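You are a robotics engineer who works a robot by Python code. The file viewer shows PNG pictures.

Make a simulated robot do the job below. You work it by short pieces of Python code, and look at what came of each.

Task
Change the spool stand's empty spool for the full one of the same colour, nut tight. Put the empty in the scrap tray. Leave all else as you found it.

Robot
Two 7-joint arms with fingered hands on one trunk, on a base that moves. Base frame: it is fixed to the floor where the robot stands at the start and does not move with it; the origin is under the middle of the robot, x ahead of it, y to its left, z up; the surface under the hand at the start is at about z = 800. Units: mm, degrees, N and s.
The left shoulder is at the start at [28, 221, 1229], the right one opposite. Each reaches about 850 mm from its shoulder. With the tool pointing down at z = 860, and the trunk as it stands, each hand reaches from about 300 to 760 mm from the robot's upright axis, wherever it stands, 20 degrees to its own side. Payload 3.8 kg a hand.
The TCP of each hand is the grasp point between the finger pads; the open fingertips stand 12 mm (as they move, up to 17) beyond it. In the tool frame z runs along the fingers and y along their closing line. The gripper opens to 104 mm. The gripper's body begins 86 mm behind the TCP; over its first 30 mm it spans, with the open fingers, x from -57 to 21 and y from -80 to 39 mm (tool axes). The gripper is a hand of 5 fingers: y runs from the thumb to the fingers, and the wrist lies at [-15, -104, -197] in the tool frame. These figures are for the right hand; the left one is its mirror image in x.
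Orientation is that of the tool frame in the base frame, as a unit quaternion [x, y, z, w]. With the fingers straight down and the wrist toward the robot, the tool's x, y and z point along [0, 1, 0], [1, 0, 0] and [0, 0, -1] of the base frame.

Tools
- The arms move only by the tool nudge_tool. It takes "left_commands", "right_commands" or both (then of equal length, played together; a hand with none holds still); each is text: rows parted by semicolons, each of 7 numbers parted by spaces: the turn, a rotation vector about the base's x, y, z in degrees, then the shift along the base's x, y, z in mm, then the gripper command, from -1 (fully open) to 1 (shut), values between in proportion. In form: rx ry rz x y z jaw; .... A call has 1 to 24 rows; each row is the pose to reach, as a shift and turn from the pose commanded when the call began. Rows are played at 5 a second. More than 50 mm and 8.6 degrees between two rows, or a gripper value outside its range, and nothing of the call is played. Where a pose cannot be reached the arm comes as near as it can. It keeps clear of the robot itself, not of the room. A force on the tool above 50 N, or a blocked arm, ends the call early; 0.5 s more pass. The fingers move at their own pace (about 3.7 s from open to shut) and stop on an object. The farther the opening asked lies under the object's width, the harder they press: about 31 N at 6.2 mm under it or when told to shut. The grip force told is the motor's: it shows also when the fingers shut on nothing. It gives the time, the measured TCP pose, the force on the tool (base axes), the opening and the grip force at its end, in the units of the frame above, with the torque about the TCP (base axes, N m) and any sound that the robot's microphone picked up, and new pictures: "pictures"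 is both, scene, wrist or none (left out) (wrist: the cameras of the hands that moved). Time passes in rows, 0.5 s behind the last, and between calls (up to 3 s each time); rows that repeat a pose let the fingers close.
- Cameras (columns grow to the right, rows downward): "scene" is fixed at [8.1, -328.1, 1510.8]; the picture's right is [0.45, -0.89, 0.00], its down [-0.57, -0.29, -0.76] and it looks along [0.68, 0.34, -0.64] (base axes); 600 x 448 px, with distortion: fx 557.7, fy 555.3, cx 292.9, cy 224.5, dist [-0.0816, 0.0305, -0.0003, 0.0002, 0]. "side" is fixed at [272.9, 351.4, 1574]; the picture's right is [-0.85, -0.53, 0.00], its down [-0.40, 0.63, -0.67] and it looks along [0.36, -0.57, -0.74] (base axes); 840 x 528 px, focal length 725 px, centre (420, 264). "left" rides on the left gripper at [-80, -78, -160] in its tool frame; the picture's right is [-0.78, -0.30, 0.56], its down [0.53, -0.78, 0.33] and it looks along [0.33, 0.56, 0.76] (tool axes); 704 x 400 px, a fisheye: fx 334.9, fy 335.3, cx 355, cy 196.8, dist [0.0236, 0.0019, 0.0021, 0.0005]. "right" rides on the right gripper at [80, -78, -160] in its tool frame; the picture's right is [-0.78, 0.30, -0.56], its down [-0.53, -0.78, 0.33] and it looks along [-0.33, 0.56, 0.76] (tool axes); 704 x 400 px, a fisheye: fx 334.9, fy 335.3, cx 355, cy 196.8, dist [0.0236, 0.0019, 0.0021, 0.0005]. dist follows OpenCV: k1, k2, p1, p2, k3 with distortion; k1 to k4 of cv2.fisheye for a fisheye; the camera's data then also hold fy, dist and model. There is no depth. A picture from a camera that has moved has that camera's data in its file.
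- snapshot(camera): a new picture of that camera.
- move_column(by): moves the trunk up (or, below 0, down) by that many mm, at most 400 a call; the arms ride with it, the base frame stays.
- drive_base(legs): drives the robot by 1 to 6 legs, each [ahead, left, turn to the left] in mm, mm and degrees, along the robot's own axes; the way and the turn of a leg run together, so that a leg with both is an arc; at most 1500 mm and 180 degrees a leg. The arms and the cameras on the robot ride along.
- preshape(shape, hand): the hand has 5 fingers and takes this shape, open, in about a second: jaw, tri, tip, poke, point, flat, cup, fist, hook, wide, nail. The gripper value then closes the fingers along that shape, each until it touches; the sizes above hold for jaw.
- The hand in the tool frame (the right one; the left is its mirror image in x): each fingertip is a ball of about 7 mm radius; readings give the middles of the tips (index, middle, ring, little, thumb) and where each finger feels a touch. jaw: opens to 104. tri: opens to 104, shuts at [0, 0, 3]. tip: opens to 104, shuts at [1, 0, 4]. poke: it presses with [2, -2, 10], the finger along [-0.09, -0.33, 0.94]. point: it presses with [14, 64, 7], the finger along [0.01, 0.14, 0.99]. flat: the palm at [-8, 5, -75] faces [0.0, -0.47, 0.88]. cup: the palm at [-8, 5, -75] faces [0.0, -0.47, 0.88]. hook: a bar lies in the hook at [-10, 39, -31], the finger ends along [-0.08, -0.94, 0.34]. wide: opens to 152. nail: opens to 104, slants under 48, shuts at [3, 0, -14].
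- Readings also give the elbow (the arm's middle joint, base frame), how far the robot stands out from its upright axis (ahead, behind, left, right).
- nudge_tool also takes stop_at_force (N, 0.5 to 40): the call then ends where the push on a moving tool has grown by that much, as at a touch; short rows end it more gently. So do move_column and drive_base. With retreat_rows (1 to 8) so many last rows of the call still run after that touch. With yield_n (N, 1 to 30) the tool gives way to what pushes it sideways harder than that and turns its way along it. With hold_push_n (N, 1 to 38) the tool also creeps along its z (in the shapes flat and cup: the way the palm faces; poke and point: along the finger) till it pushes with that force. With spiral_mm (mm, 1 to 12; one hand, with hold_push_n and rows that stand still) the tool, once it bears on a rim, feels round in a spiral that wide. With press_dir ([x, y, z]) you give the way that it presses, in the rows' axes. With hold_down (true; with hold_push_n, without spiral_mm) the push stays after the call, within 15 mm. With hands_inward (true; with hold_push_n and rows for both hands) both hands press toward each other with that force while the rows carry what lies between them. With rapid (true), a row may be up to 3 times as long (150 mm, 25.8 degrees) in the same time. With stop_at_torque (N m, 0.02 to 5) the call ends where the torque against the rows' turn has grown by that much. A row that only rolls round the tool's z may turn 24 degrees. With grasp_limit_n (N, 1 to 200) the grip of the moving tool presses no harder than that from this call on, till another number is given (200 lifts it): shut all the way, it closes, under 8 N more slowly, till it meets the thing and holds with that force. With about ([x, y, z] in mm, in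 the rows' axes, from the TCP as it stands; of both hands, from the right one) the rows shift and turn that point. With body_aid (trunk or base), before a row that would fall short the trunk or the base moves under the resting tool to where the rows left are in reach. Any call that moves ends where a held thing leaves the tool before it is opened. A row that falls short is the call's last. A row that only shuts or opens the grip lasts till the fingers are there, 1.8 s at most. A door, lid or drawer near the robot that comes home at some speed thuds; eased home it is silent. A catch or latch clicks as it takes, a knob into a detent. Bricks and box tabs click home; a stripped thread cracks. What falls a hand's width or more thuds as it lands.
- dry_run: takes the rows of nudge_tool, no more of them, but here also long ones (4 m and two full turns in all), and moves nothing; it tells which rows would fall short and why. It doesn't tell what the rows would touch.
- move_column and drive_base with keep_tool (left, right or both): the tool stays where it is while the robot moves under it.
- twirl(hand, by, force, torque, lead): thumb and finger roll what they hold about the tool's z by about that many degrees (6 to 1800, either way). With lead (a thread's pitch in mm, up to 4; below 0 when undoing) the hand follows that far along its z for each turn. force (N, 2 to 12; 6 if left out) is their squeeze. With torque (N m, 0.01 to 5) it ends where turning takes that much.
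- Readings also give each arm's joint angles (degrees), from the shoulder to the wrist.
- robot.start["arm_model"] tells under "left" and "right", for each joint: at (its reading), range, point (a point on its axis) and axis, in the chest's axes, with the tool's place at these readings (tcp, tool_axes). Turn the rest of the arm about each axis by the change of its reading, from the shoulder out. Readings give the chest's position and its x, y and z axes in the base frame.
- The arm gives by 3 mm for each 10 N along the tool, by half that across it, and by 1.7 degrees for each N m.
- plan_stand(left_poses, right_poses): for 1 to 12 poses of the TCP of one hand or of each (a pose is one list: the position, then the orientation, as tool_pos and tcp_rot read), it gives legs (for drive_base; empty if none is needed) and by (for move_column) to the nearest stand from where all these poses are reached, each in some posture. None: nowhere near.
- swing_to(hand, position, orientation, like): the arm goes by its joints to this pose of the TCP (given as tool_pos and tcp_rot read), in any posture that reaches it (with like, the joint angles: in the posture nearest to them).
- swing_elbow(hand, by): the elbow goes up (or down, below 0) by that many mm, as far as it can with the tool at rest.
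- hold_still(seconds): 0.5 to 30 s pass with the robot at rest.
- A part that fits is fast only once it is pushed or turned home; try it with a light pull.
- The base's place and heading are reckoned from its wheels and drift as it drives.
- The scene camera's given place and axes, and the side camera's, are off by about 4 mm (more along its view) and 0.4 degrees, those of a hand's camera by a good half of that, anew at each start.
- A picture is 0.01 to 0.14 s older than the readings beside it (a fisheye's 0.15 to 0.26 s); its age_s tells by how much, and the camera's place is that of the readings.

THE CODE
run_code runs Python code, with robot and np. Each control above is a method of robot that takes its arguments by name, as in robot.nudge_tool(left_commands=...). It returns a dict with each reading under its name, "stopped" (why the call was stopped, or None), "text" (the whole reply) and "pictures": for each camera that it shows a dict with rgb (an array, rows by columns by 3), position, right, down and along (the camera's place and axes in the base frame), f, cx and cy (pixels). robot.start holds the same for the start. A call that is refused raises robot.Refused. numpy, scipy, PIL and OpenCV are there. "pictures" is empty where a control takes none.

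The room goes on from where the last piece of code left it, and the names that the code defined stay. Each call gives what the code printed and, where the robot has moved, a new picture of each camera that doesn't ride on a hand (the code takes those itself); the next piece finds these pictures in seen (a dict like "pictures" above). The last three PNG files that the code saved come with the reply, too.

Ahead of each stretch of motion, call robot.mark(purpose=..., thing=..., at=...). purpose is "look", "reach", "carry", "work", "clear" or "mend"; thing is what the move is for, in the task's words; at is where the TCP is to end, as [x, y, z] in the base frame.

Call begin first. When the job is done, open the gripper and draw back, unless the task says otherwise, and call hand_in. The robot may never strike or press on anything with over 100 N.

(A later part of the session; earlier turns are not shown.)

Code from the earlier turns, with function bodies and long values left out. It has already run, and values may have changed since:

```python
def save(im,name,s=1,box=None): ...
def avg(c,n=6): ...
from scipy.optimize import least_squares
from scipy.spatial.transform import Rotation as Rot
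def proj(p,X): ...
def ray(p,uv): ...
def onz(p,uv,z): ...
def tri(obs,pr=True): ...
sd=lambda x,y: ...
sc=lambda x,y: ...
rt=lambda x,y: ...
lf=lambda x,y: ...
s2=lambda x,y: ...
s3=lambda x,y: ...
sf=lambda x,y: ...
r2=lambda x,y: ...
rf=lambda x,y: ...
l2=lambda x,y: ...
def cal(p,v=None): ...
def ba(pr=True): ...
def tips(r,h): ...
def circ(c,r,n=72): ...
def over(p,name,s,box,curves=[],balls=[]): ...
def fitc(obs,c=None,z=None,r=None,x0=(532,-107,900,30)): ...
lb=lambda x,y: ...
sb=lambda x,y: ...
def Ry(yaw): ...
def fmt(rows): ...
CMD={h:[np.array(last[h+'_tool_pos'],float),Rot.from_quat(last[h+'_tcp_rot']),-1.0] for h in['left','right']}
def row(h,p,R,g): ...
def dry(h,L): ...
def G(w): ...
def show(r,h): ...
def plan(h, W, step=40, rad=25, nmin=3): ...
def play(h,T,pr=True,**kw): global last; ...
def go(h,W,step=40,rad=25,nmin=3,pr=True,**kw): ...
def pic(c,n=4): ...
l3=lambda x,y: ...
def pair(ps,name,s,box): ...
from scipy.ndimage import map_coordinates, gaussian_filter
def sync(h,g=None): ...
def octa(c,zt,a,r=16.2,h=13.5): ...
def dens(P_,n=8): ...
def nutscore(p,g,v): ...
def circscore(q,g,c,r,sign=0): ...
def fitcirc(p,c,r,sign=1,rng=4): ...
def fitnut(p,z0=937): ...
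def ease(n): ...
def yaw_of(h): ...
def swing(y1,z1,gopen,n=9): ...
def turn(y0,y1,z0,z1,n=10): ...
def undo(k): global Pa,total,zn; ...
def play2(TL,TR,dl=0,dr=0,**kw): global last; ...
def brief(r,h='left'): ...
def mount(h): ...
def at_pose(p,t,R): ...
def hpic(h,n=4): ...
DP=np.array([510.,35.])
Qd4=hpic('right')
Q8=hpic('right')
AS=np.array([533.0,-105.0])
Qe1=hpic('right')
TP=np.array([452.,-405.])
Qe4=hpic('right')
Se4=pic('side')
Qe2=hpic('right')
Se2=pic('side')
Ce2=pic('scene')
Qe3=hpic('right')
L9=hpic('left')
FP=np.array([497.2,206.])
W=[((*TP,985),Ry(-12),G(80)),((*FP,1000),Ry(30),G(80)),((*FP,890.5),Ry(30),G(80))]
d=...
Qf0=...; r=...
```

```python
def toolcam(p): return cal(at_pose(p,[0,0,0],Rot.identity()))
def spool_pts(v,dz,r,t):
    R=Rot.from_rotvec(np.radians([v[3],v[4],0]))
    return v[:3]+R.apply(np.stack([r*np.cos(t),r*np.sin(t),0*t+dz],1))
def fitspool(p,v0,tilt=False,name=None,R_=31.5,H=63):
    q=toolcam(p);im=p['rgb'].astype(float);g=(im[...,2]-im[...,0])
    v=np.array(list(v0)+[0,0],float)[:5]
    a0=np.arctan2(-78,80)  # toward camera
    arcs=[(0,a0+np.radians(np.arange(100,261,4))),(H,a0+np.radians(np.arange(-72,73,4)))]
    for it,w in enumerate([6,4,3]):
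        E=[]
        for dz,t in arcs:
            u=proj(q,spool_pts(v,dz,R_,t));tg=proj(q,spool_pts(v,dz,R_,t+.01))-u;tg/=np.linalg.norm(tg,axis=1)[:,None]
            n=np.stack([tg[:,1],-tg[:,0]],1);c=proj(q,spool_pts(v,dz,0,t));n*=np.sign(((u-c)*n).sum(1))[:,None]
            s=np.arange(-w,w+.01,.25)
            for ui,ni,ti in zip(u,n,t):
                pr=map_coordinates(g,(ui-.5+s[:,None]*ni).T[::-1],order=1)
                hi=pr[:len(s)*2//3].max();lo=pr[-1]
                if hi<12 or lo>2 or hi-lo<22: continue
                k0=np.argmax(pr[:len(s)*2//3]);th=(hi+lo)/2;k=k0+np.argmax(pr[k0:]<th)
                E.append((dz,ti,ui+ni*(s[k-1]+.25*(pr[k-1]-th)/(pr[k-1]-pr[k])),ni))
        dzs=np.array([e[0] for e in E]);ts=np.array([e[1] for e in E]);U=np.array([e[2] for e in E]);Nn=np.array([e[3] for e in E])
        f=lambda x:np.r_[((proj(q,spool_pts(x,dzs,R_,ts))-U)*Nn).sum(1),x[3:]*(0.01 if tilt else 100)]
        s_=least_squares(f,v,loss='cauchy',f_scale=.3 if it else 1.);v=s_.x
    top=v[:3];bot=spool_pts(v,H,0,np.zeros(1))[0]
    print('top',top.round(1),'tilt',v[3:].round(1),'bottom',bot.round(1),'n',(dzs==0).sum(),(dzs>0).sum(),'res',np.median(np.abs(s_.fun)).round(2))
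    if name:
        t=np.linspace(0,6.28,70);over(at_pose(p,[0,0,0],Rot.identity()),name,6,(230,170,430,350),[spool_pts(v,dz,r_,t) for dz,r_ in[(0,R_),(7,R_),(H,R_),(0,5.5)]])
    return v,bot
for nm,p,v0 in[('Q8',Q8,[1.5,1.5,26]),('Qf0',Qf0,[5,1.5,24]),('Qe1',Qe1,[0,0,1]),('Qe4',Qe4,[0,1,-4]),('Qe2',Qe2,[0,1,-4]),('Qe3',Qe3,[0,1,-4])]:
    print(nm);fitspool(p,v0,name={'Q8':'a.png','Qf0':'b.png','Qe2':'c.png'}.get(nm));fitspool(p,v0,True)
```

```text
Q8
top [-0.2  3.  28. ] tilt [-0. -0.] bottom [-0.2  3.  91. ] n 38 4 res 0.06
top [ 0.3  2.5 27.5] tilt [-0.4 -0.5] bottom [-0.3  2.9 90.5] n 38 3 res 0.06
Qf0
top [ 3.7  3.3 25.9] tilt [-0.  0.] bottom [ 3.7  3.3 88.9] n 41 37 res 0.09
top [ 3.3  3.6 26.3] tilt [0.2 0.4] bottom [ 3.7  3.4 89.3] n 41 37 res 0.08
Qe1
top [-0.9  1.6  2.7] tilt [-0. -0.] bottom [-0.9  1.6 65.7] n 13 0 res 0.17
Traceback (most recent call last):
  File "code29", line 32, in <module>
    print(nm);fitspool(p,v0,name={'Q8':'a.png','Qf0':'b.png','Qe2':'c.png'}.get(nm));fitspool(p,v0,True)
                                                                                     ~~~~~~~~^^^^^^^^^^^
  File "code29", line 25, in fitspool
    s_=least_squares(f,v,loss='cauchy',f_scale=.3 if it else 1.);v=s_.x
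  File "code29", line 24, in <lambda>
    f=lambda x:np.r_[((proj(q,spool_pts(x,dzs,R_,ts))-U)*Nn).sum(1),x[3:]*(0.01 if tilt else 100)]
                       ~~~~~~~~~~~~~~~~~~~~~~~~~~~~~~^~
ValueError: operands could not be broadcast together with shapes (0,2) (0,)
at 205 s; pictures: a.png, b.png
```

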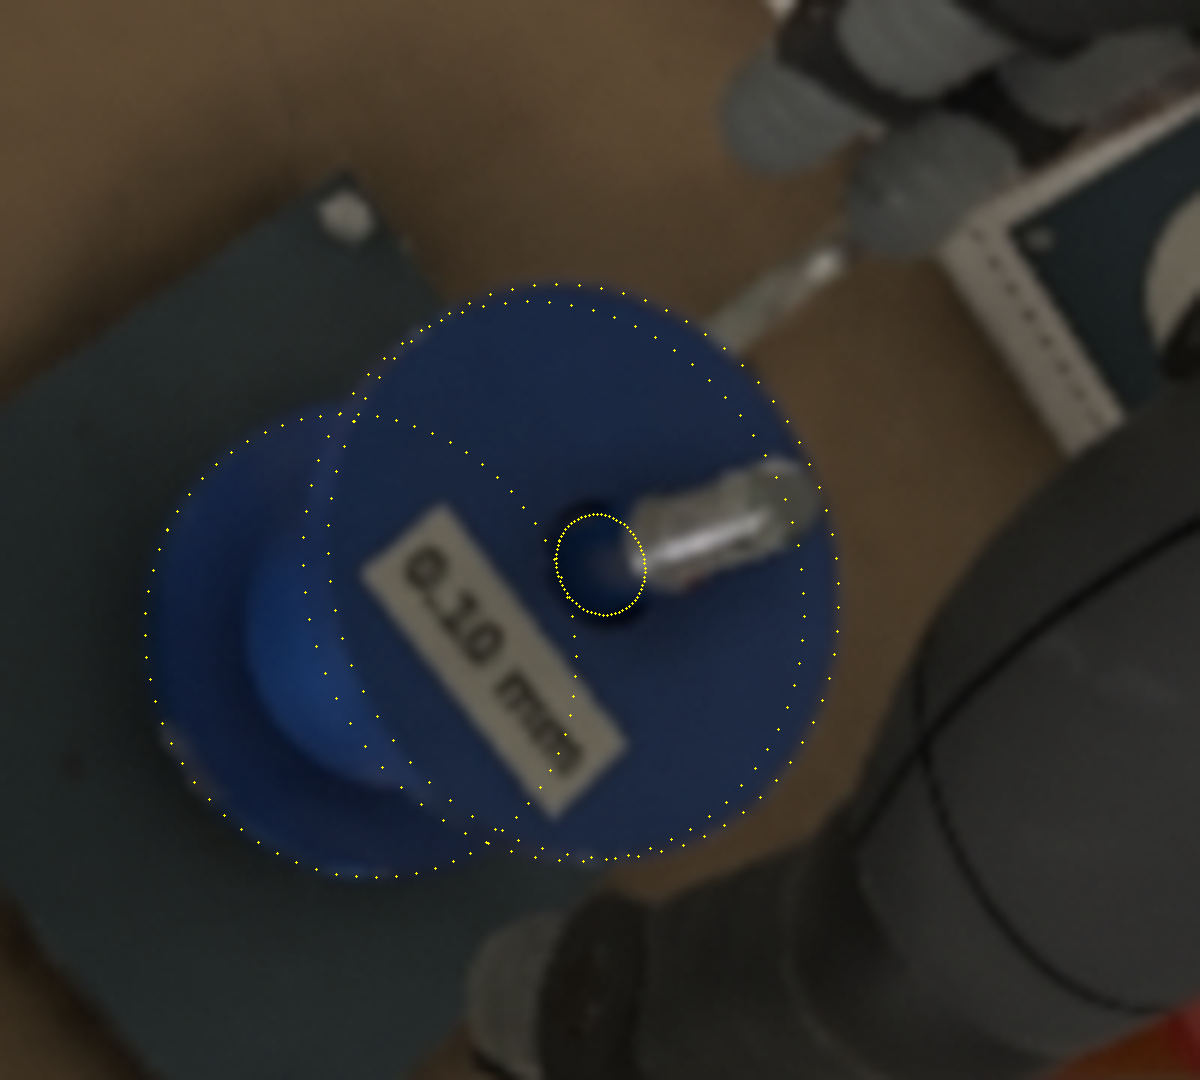

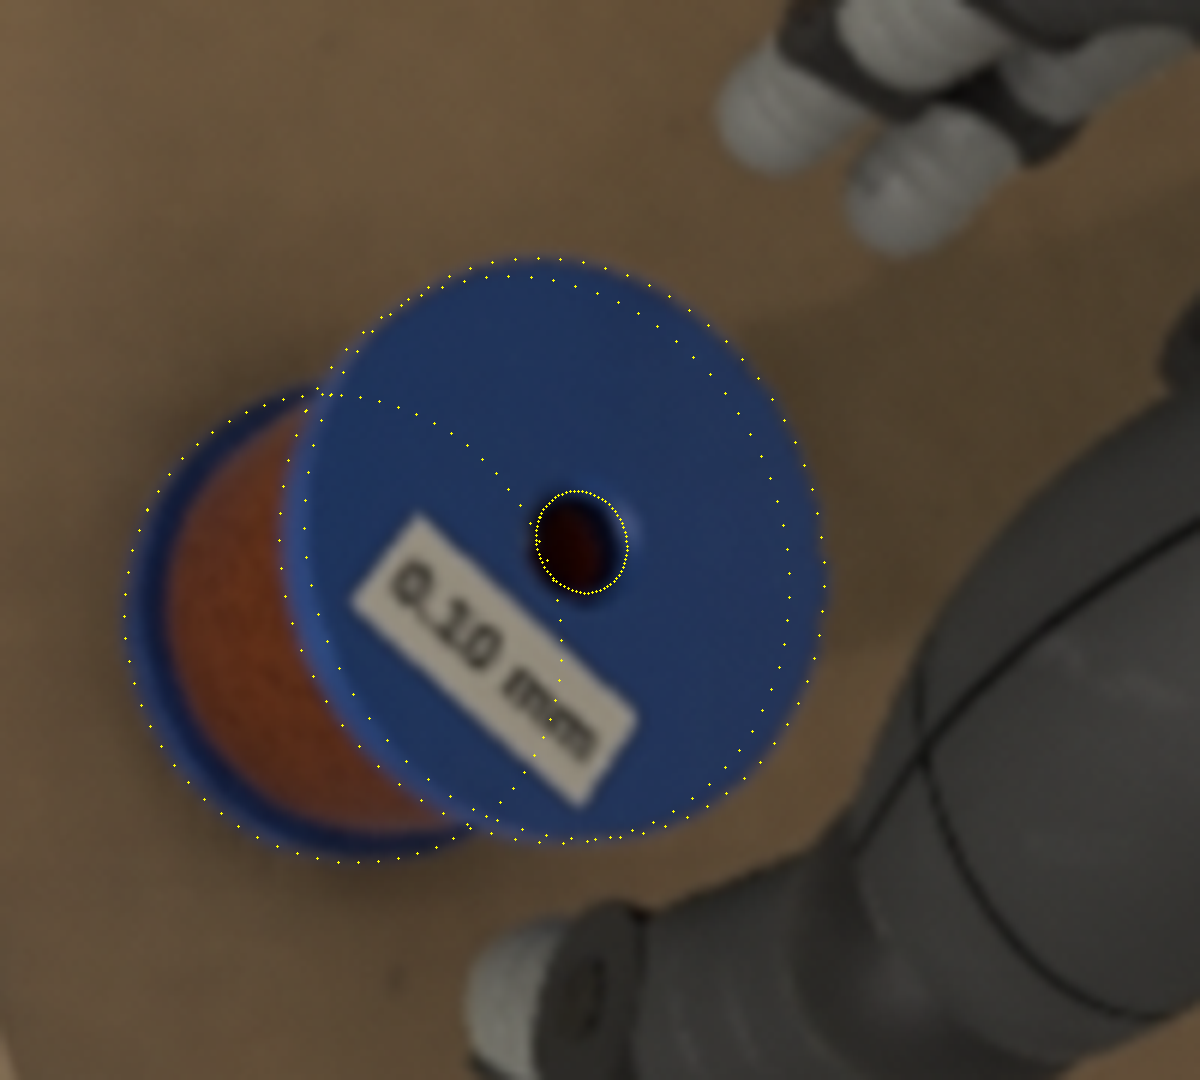

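```python
FP=np.array([496.4,210.8])
robot.mark(purpose='reach',thing='full blue spool',at=[*FP,862])
T=plan('right',[((*FP,878),Ry(30),G(76)),((*FP,862),Ry(30),G(72))],step=10,rad=6);T+=[(T[-1][0],Ry(30),1.0)]*2
r=play('right',T,False,grasp_limit_n=22);brief(r,'right')
Qf1=hpic('right')
pair([Qe4,Qf1],'a.png',4,(220,160,440,370))
v,b=fitspool(Qf1,[-1,1.6,-2.5],True)
if abs(v[2]+2.5)<1.6 and r['right_gripper_width']>50:
    robot.mark(purpose='carry',thing='full blue spool',at=[*AS,895])
    T=plan('right',[((*FP,880),Ry(30),1.0)],step=6)
    r=play('right',T,False);brief(r,'right')
    Qf2=hpic('right');fitspool(Qf2,v,True,'b.png')
```

```text
right 207.6 None [495.4, 210.7, 861.8] [30.3  0.1 -0.1] F [0.02, 0.21, 0.23] T [-0.02, 0.03, 0.01] w 51.5 21.7 [[8.6, 34.2, 4.4], [-9.9, 34.5, 4.1], [-24.7, -6.7, -62.9], [-35.9, -7.5, -68.2], [-0.8, -34.6, 3.1]] {'right_touch': [[6.9, 31.0, 4.2], [-9.0, 31.7, 3.9], None, None, [0.4, -29.8, 3.3]]}
top [-2.3  0.9 -3. ] tilt [-0.5  0.3] bottom [-2.   1.4 60. ] n 24 37 res 0.08
right 209.1 None [494.6, 211.1, 879.0] [30.2  0.1 -0.1] F [0.1, 0.4, -3.8] T [0.04, 0.02, -0.05] w 51.1 22.2 [[8.6, 34.2, 4.4], [-9.9, 34.5, 4.1], [-25.5, -4.3, -65.3], [-37.1, -5.9, -70.1], [-0.8, -34.6, 3.1]] {'right_touch': [[6.1, 30.0, 4.5], [-9.0, 31.3, 4.1], None, None, [0.3, -30.2, 3.2]]}
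top [-2.1  0.6 -2.9] tilt [-0.8 -0.6] bottom [-2.7  1.4 60.1] n 24 37 res 0.12
at 209 s; pictures: scene, side, a.png, b.png
```

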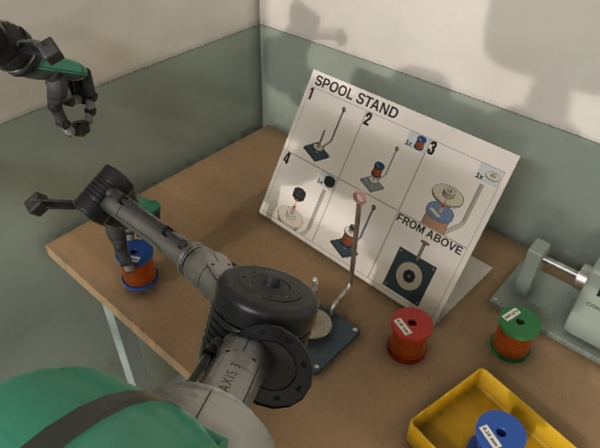

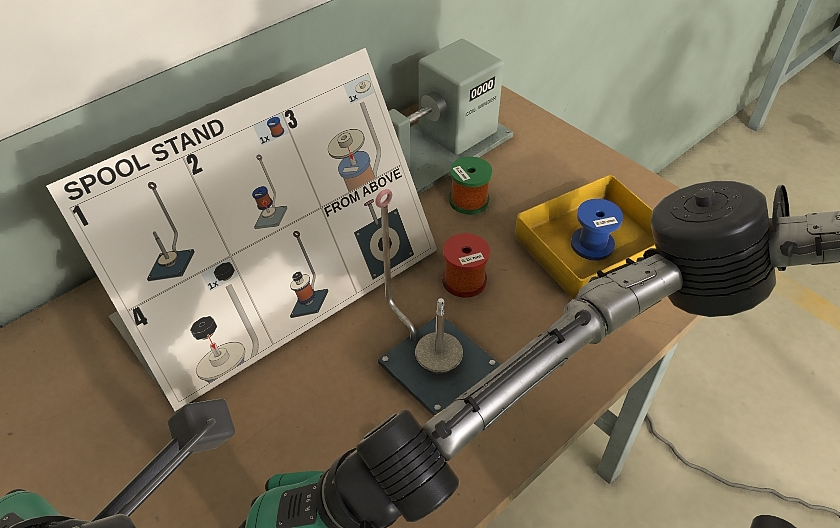

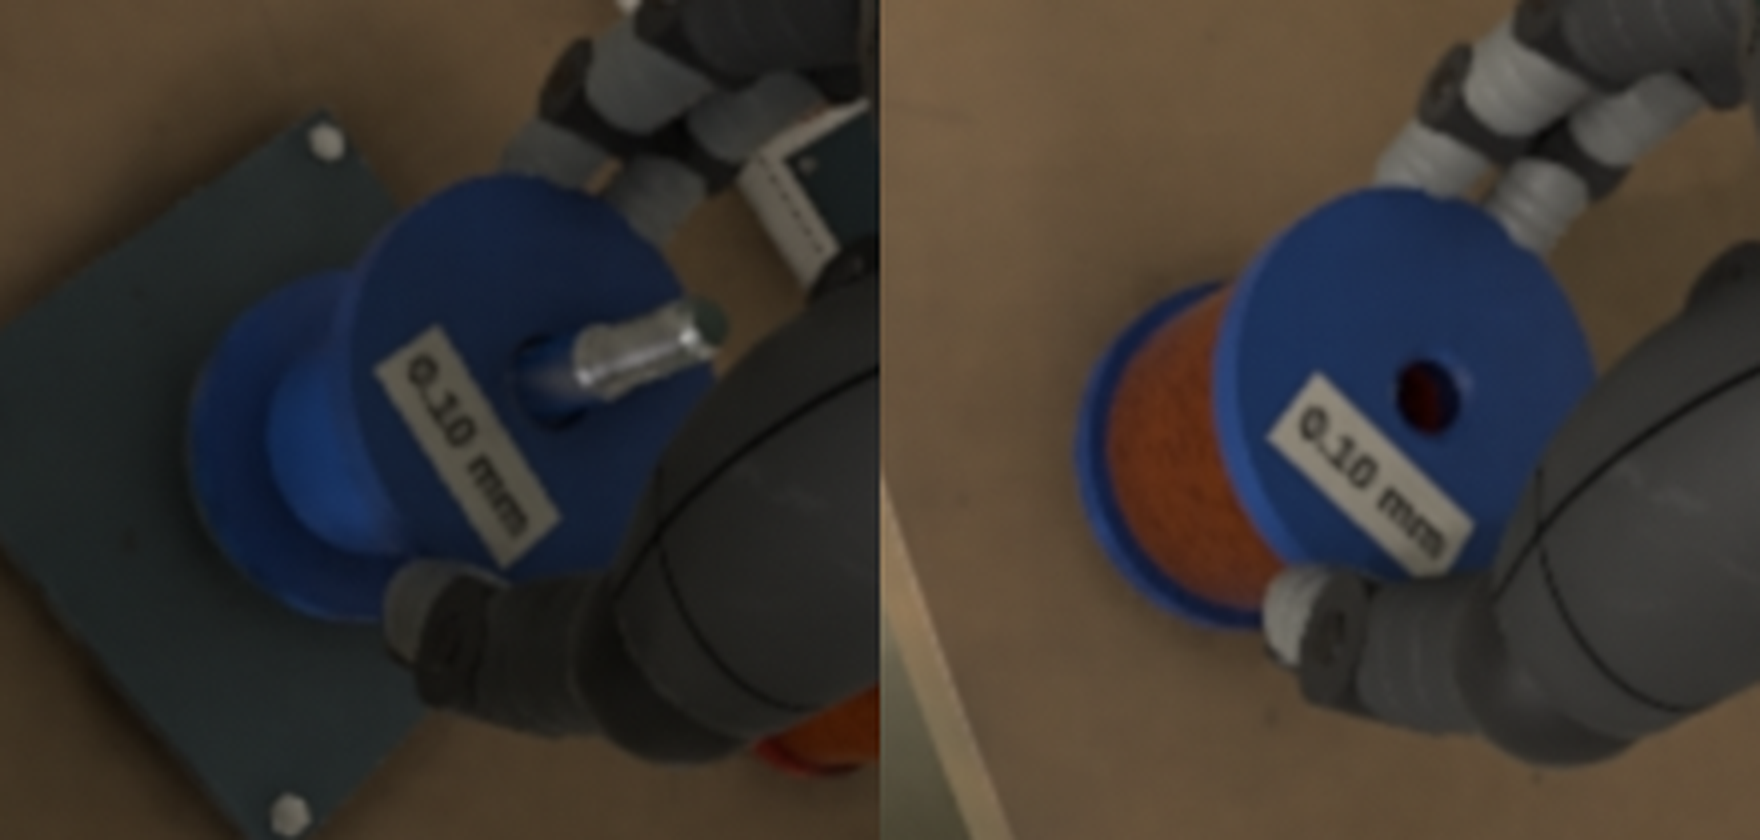

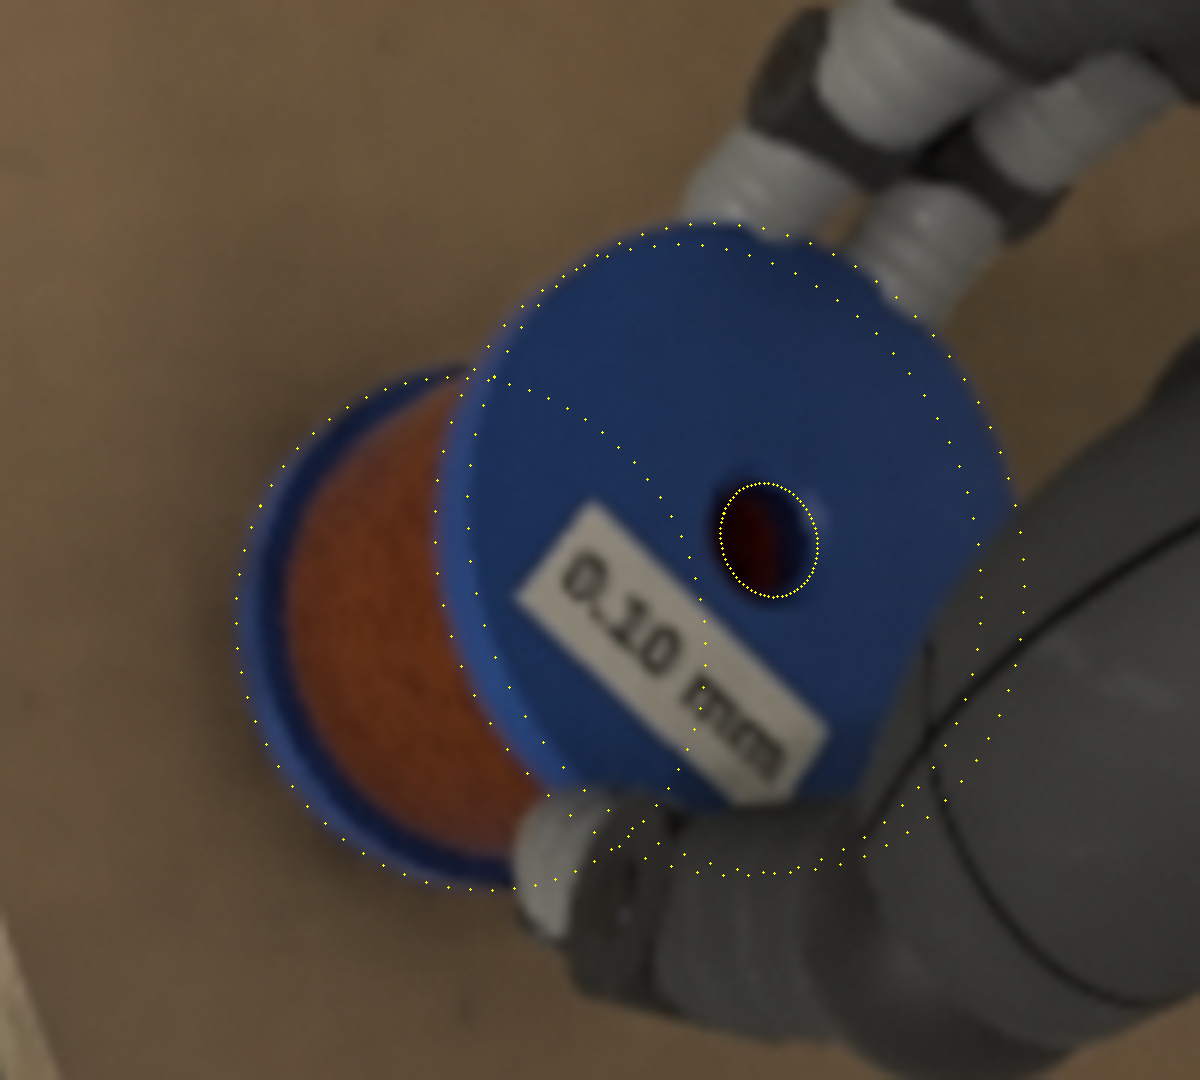

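```python
AF=np.array([533.3,-104.0])
r=go('right',[((FP[0]+3,FP[1]-15,950),Ry(28),1.0),((522,0,1030),Ry(15),1.0),((*AF,1030),Ry(10),1.0),((*AF,1004),Ry(10),1.0)],step=30,rad=50,pr=False);brief(r,'right')
Qf3=hpic('right');Sf3=pic('side');Cf3=pic('scene')
pair([Qe2,Qf3],'a.png',4,(220,160,440,370))
pair([Se2,Sf3],'b.png',8,(400,225,490,350))
pair([Ce2,Cf3],'c.png',9,(280,220,360,330))
```

```text
right 212.9 None [532.3, -104.8, 1004.4] [10.1  0.3 -0. ] F [-0.6, 0.3, -3.6] T [0.0, 0.0, -0.03] w 49.2 22.0 [[8.6, 34.2, 4.4], [-8.4, 34.6, 4.3], [-25.7, -3.5, -66.1], [-37.1, -5.9, -70.1], [1.6, -35.5, 2.6]] {'right_touch': [[7.1, 30.8, 4.5], [-7.1, 31.0, 4.0], None, None, [0.9, -30.2, 2.7]]}
at 213 s; pictures: scene, side, a.png, b.png, c.png
```

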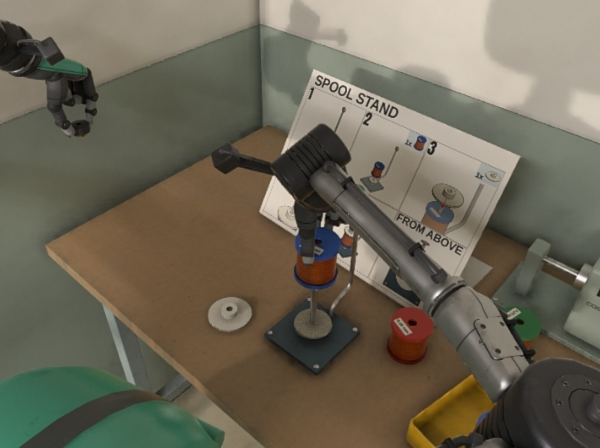

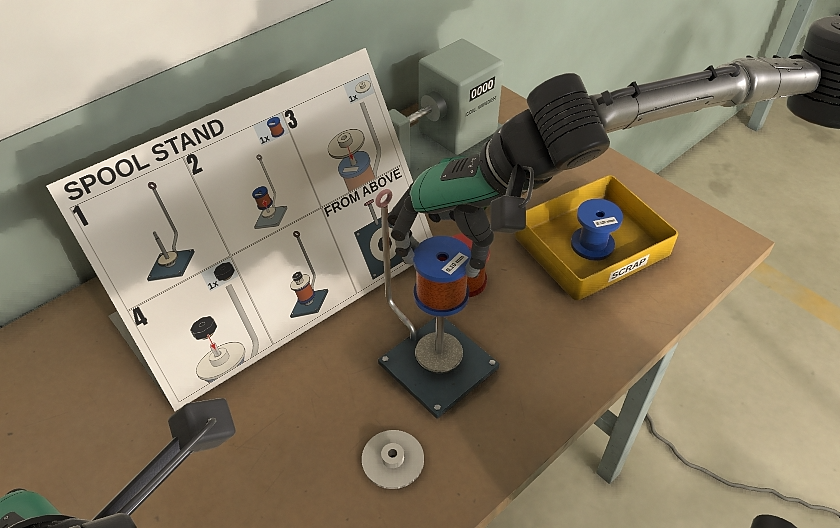

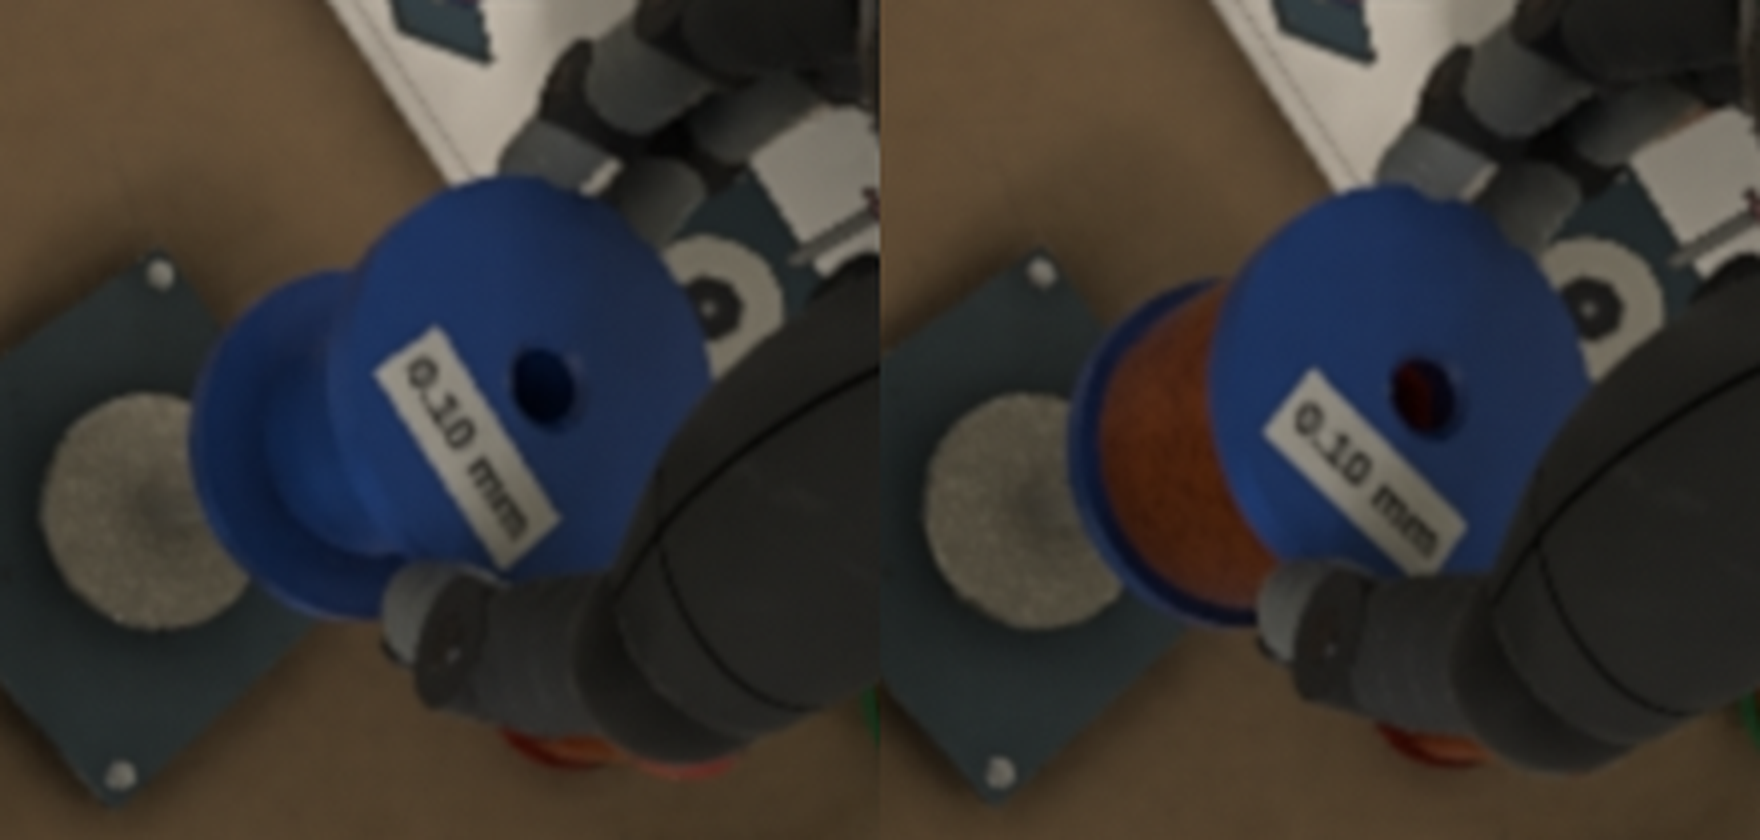

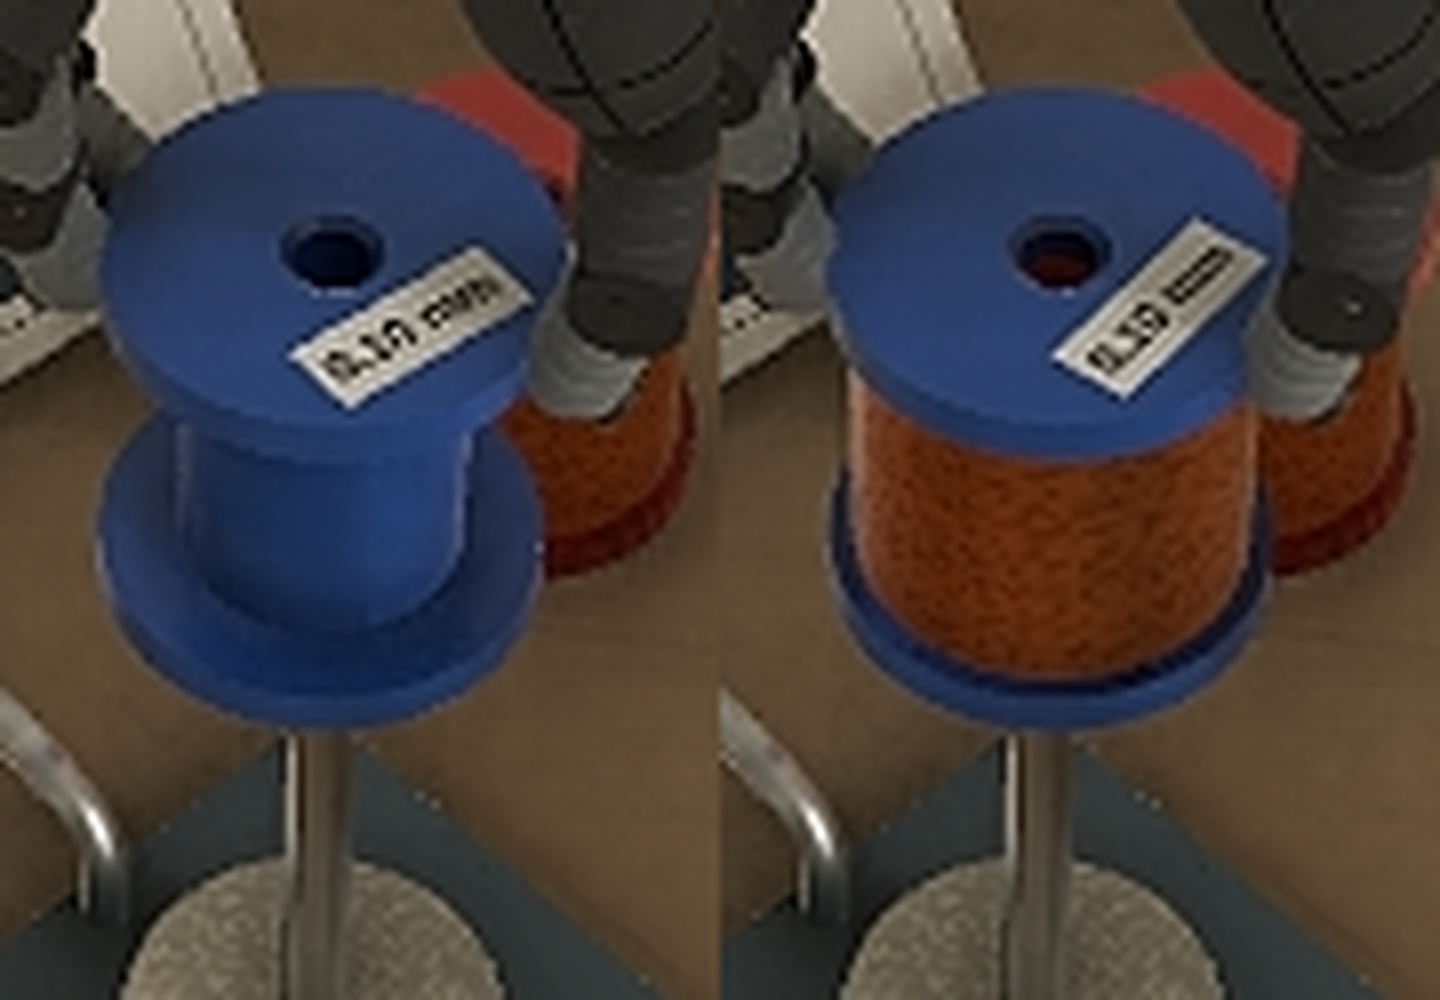

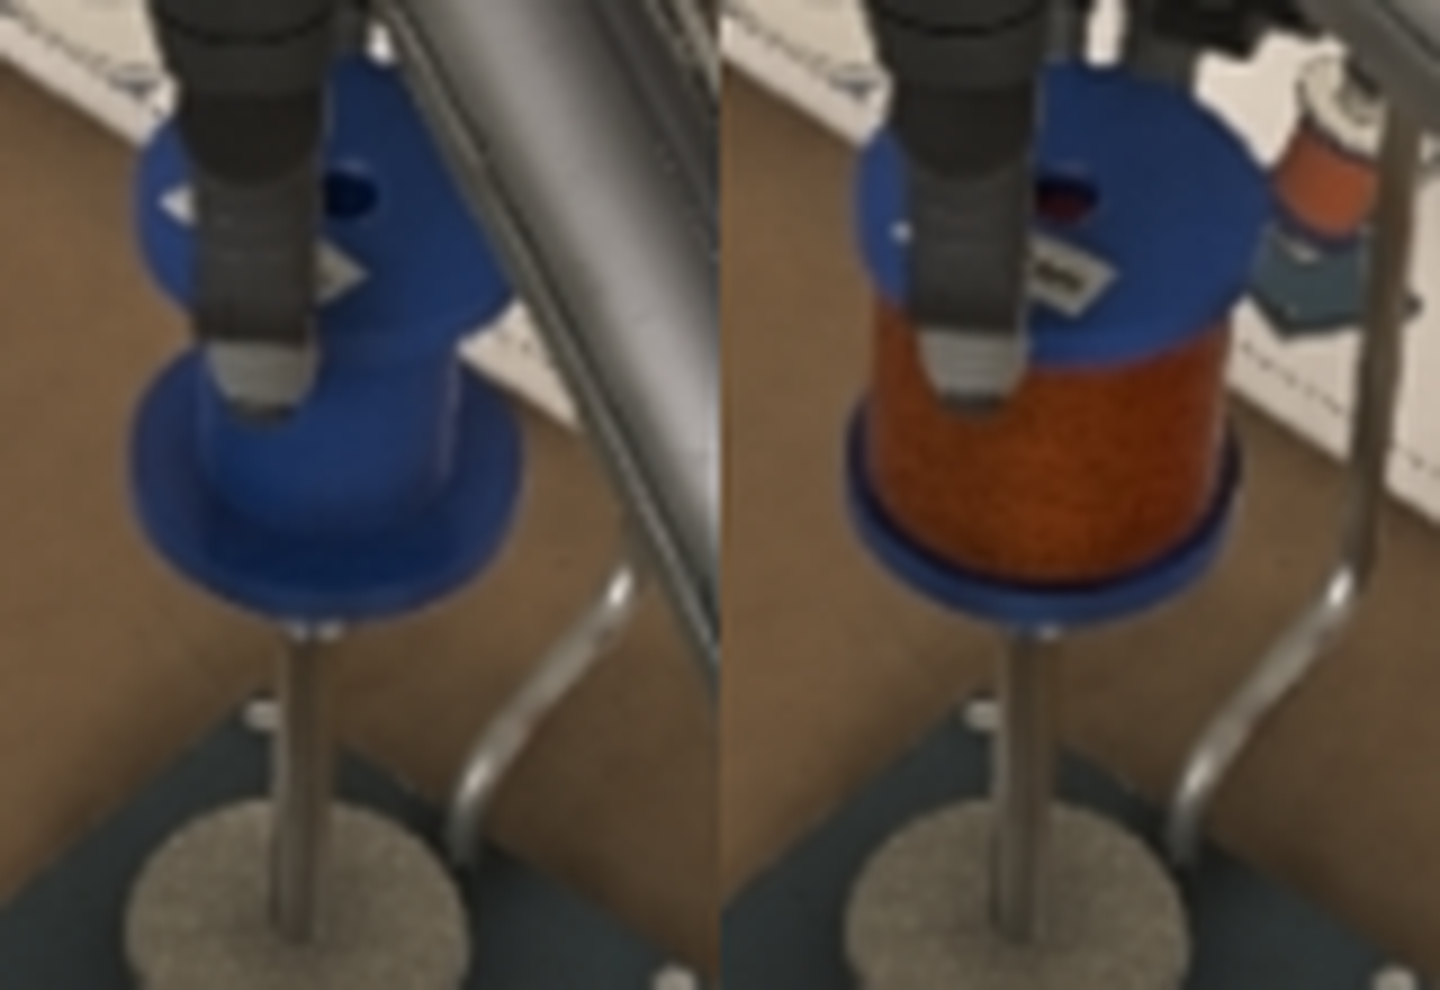

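```python
AF=np.array([534.4,-103.9])
r=go('right',[((*AF,998),Ry(10),1.0),((*AF,903),Ry(10),1.0)],step=7,rad=3,pr=False,stop_at_force=4.5);brief(r,'right')
if not r['stopped']:
    r=go('right',[((*AF,889),Ry(10),1.0)],step=2,pr=False,stop_at_force=4);brief(r,'right')
Qf4=hpic('right');Sf4=pic('side');Cf4=pic('scene')
pair([Qe4,Qf4],'a.png',4,(220,160,440,370))
pair([Se4,Sf4],'b.png',7,(385,265,495,390))
```

```text
right 217.6 None [532.9, -103.6, 902.0] [10.1 -0.1  0.1] F [0.2, 1.0, -3.0] T [0.0, -0.02, 0.05] w 48.8 21.4 [[8.5, 33.6, 3.7], [-8.4, 34.6, 4.3], [-25.7, -3.5, -66.1], [-37.1, -5.9, -70.1], [-0.2, -35.4, 3.8]] {'right_touch': [[7.1, 29.5, 4.2], [-8.1, 30.9, 4.8], None, None, [-0.3, -29.6, 3.3]]}
right 219.8 stopped in row 8 (right hand): the force on the tool changed by as much as was asked; the commanded pose now lies on the row's line, as far along as the tool got [533.3, -101.8, 895.4] [10.1 -0.1  0.1] F [-0.3, 0.2, -3.7] T [0.02, -0.02, 0.0] w 48.7 22.3 [[8.5, 33.6, 3.7], [-8.4, 34.6, 4.3], [-25.7, -3.5, -66.1], [-37.1, -5.9, -70.1], [1.1, -34.2, 3.3]] {'right_touch': [[7.2, 29.7, 4.3], [-8.0, 31.3, 4.3], None, None, [1.0, -29.3, 2.7]], 'stopped in row 8 (right hand)': "the force on the tool changed by as much as was asked; the commanded pose now lies on the row's line, as far along as the tool got"}
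at 220 s; pictures: scene, side, a.png, b.png
```

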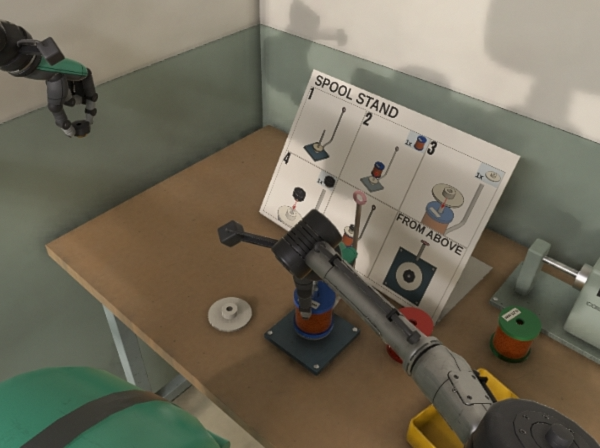

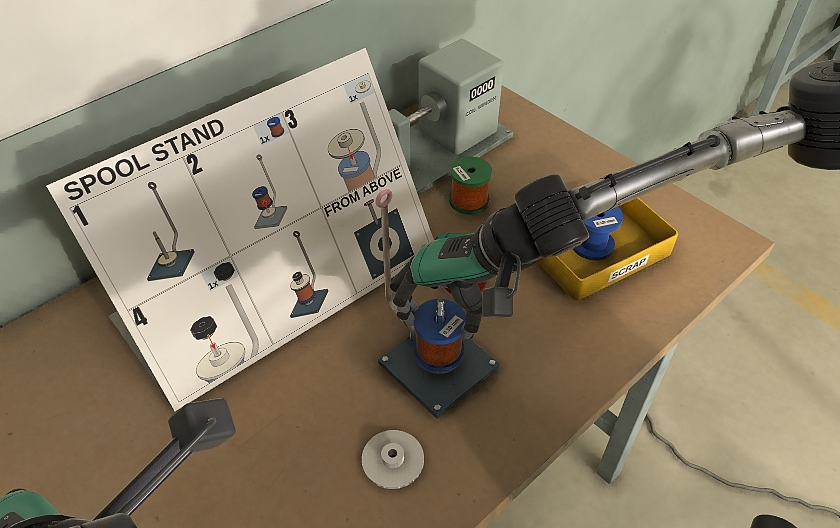

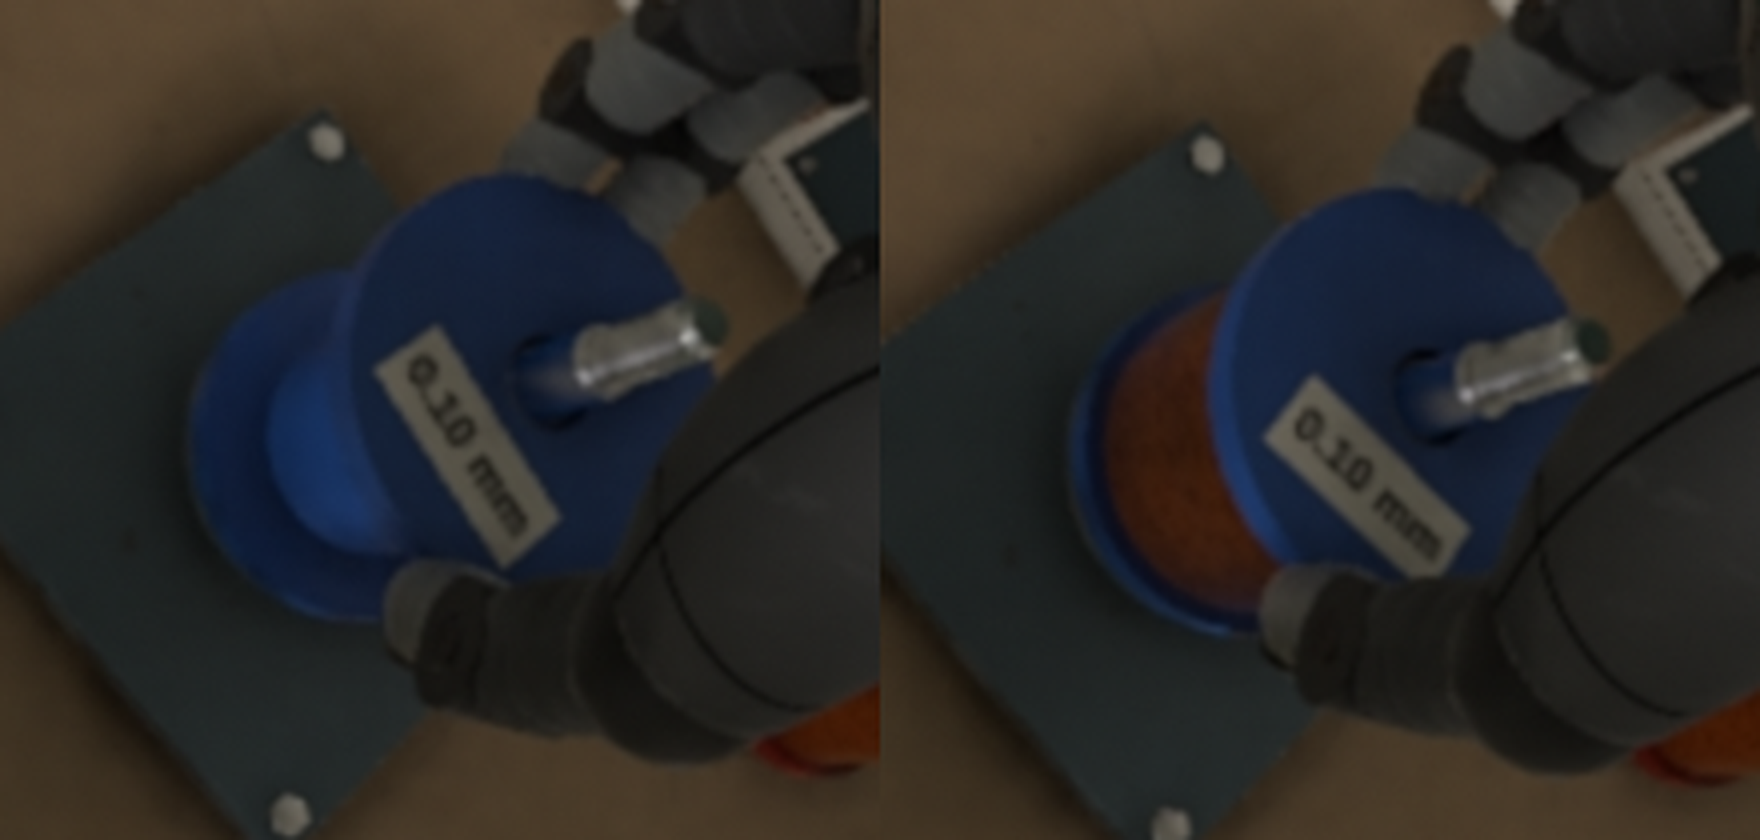

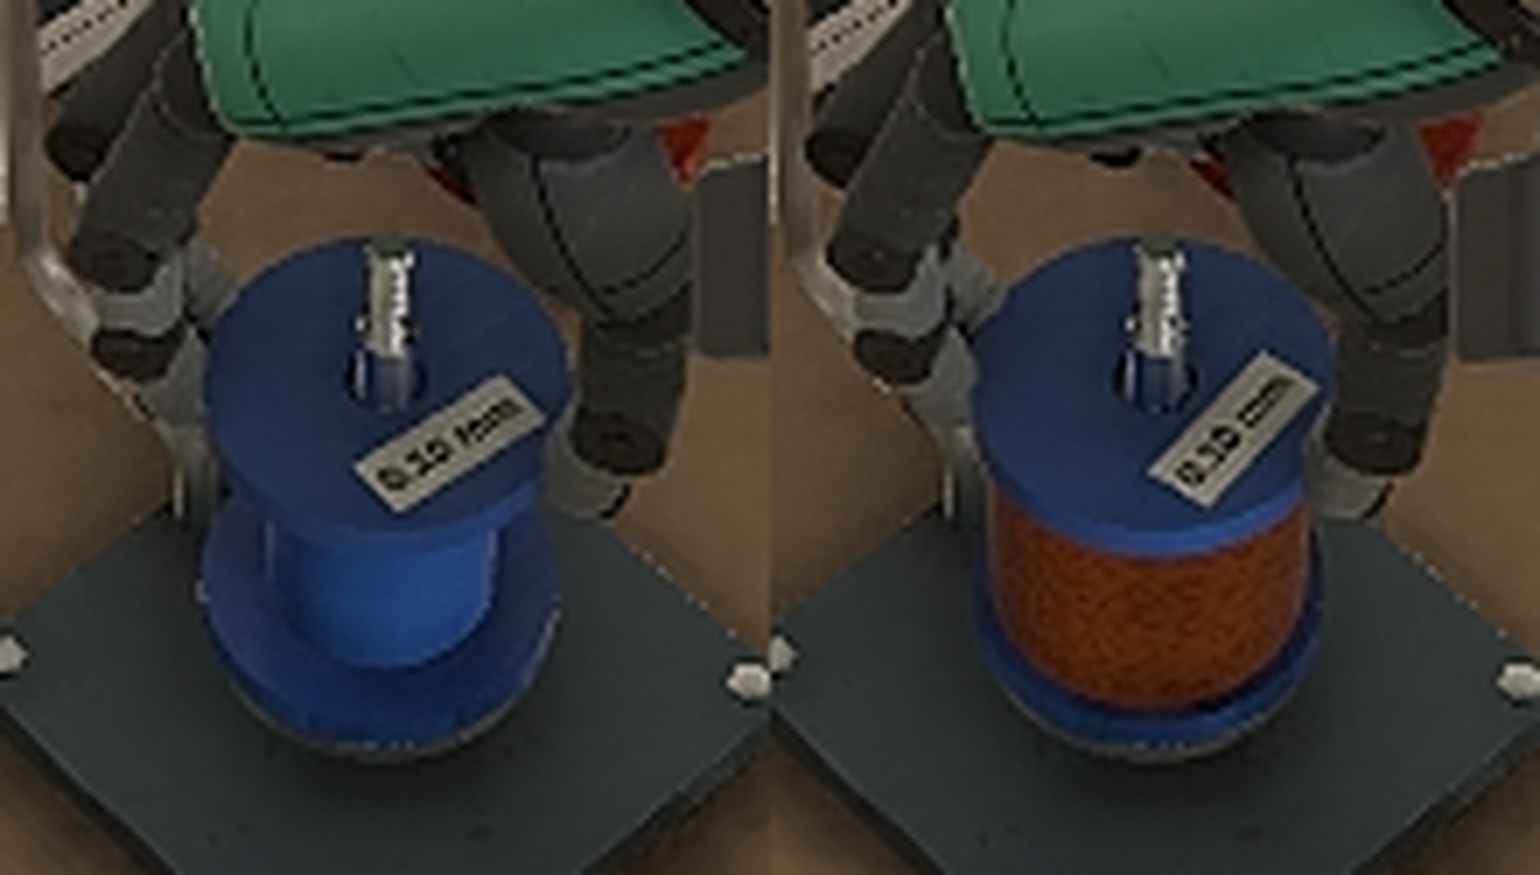

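```python
CMD['right'][0]=np.array([*AF,895.7])
robot.mark(purpose='clear',thing='full blue spool',at=[*AF,965])
r=play('right',[(np.array([*AF,895.7]),Ry(10),G(76))],False);brief(r,'right')
robot.mark(purpose='reach',thing='disc under the nut',at=[*DP,817.5])
r=go('right',[((*AF,968),Ry(10),G(76)),((*DP,955),Ry(10),G(52)),((*DP,834),Ry(10),G(40))],step=38,rad=38,pr=False);brief(r,'right')
Qd5=hpic('right')
print(fitcirc(Qd5,[*DP,805],36,1),fitcirc(at_pose(Qd4,[*DP,818],Ry(10)),[*DP,805],36,1))
pair([Qd4,Qd5],'a.png',4,(240,170,440,360))
```

```text
right 221.2 None [533.5, -101.8, 895.0] [10.1 -0.1  0.1] F [-0.35, -0.28, -0.19] T [-0.03, -0.02, 0.01] w 77.0 0.1 [[8.8, 44.6, 4.1], [-8.0, 45.0, 4.3], [-25.1, -5.6, -56.8], [-36.3, -8.7, -63.7], [-0.3, -46.8, 3.8]] {}
right 224.0 None [510.6, 34.7, 832.4] [10.1 -0.1  0.1] F [-0.6, -0.1, -0.1] T [0.01, 0.01, 0.0] w 39.4 0.1 [[7.8, 27.3, 3.6], [-7.8, 26.4, 3.6], [-25.0, -7.3, -54.7], [-36.5, -8.0, -62.3], [0.5, -27.7, 3.2]] {}
(array([509.96864609,  36.13006372, 805.        ]), np.float64(36.3555402053897), np.float64(19.05542122364202)) (array([511.8031897 ,  34.59180793, 805.        ]), np.float64(36.92385531950394), np.float64(15.15539166244546))
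at 224 s; pictures: scene, side, a.png
```

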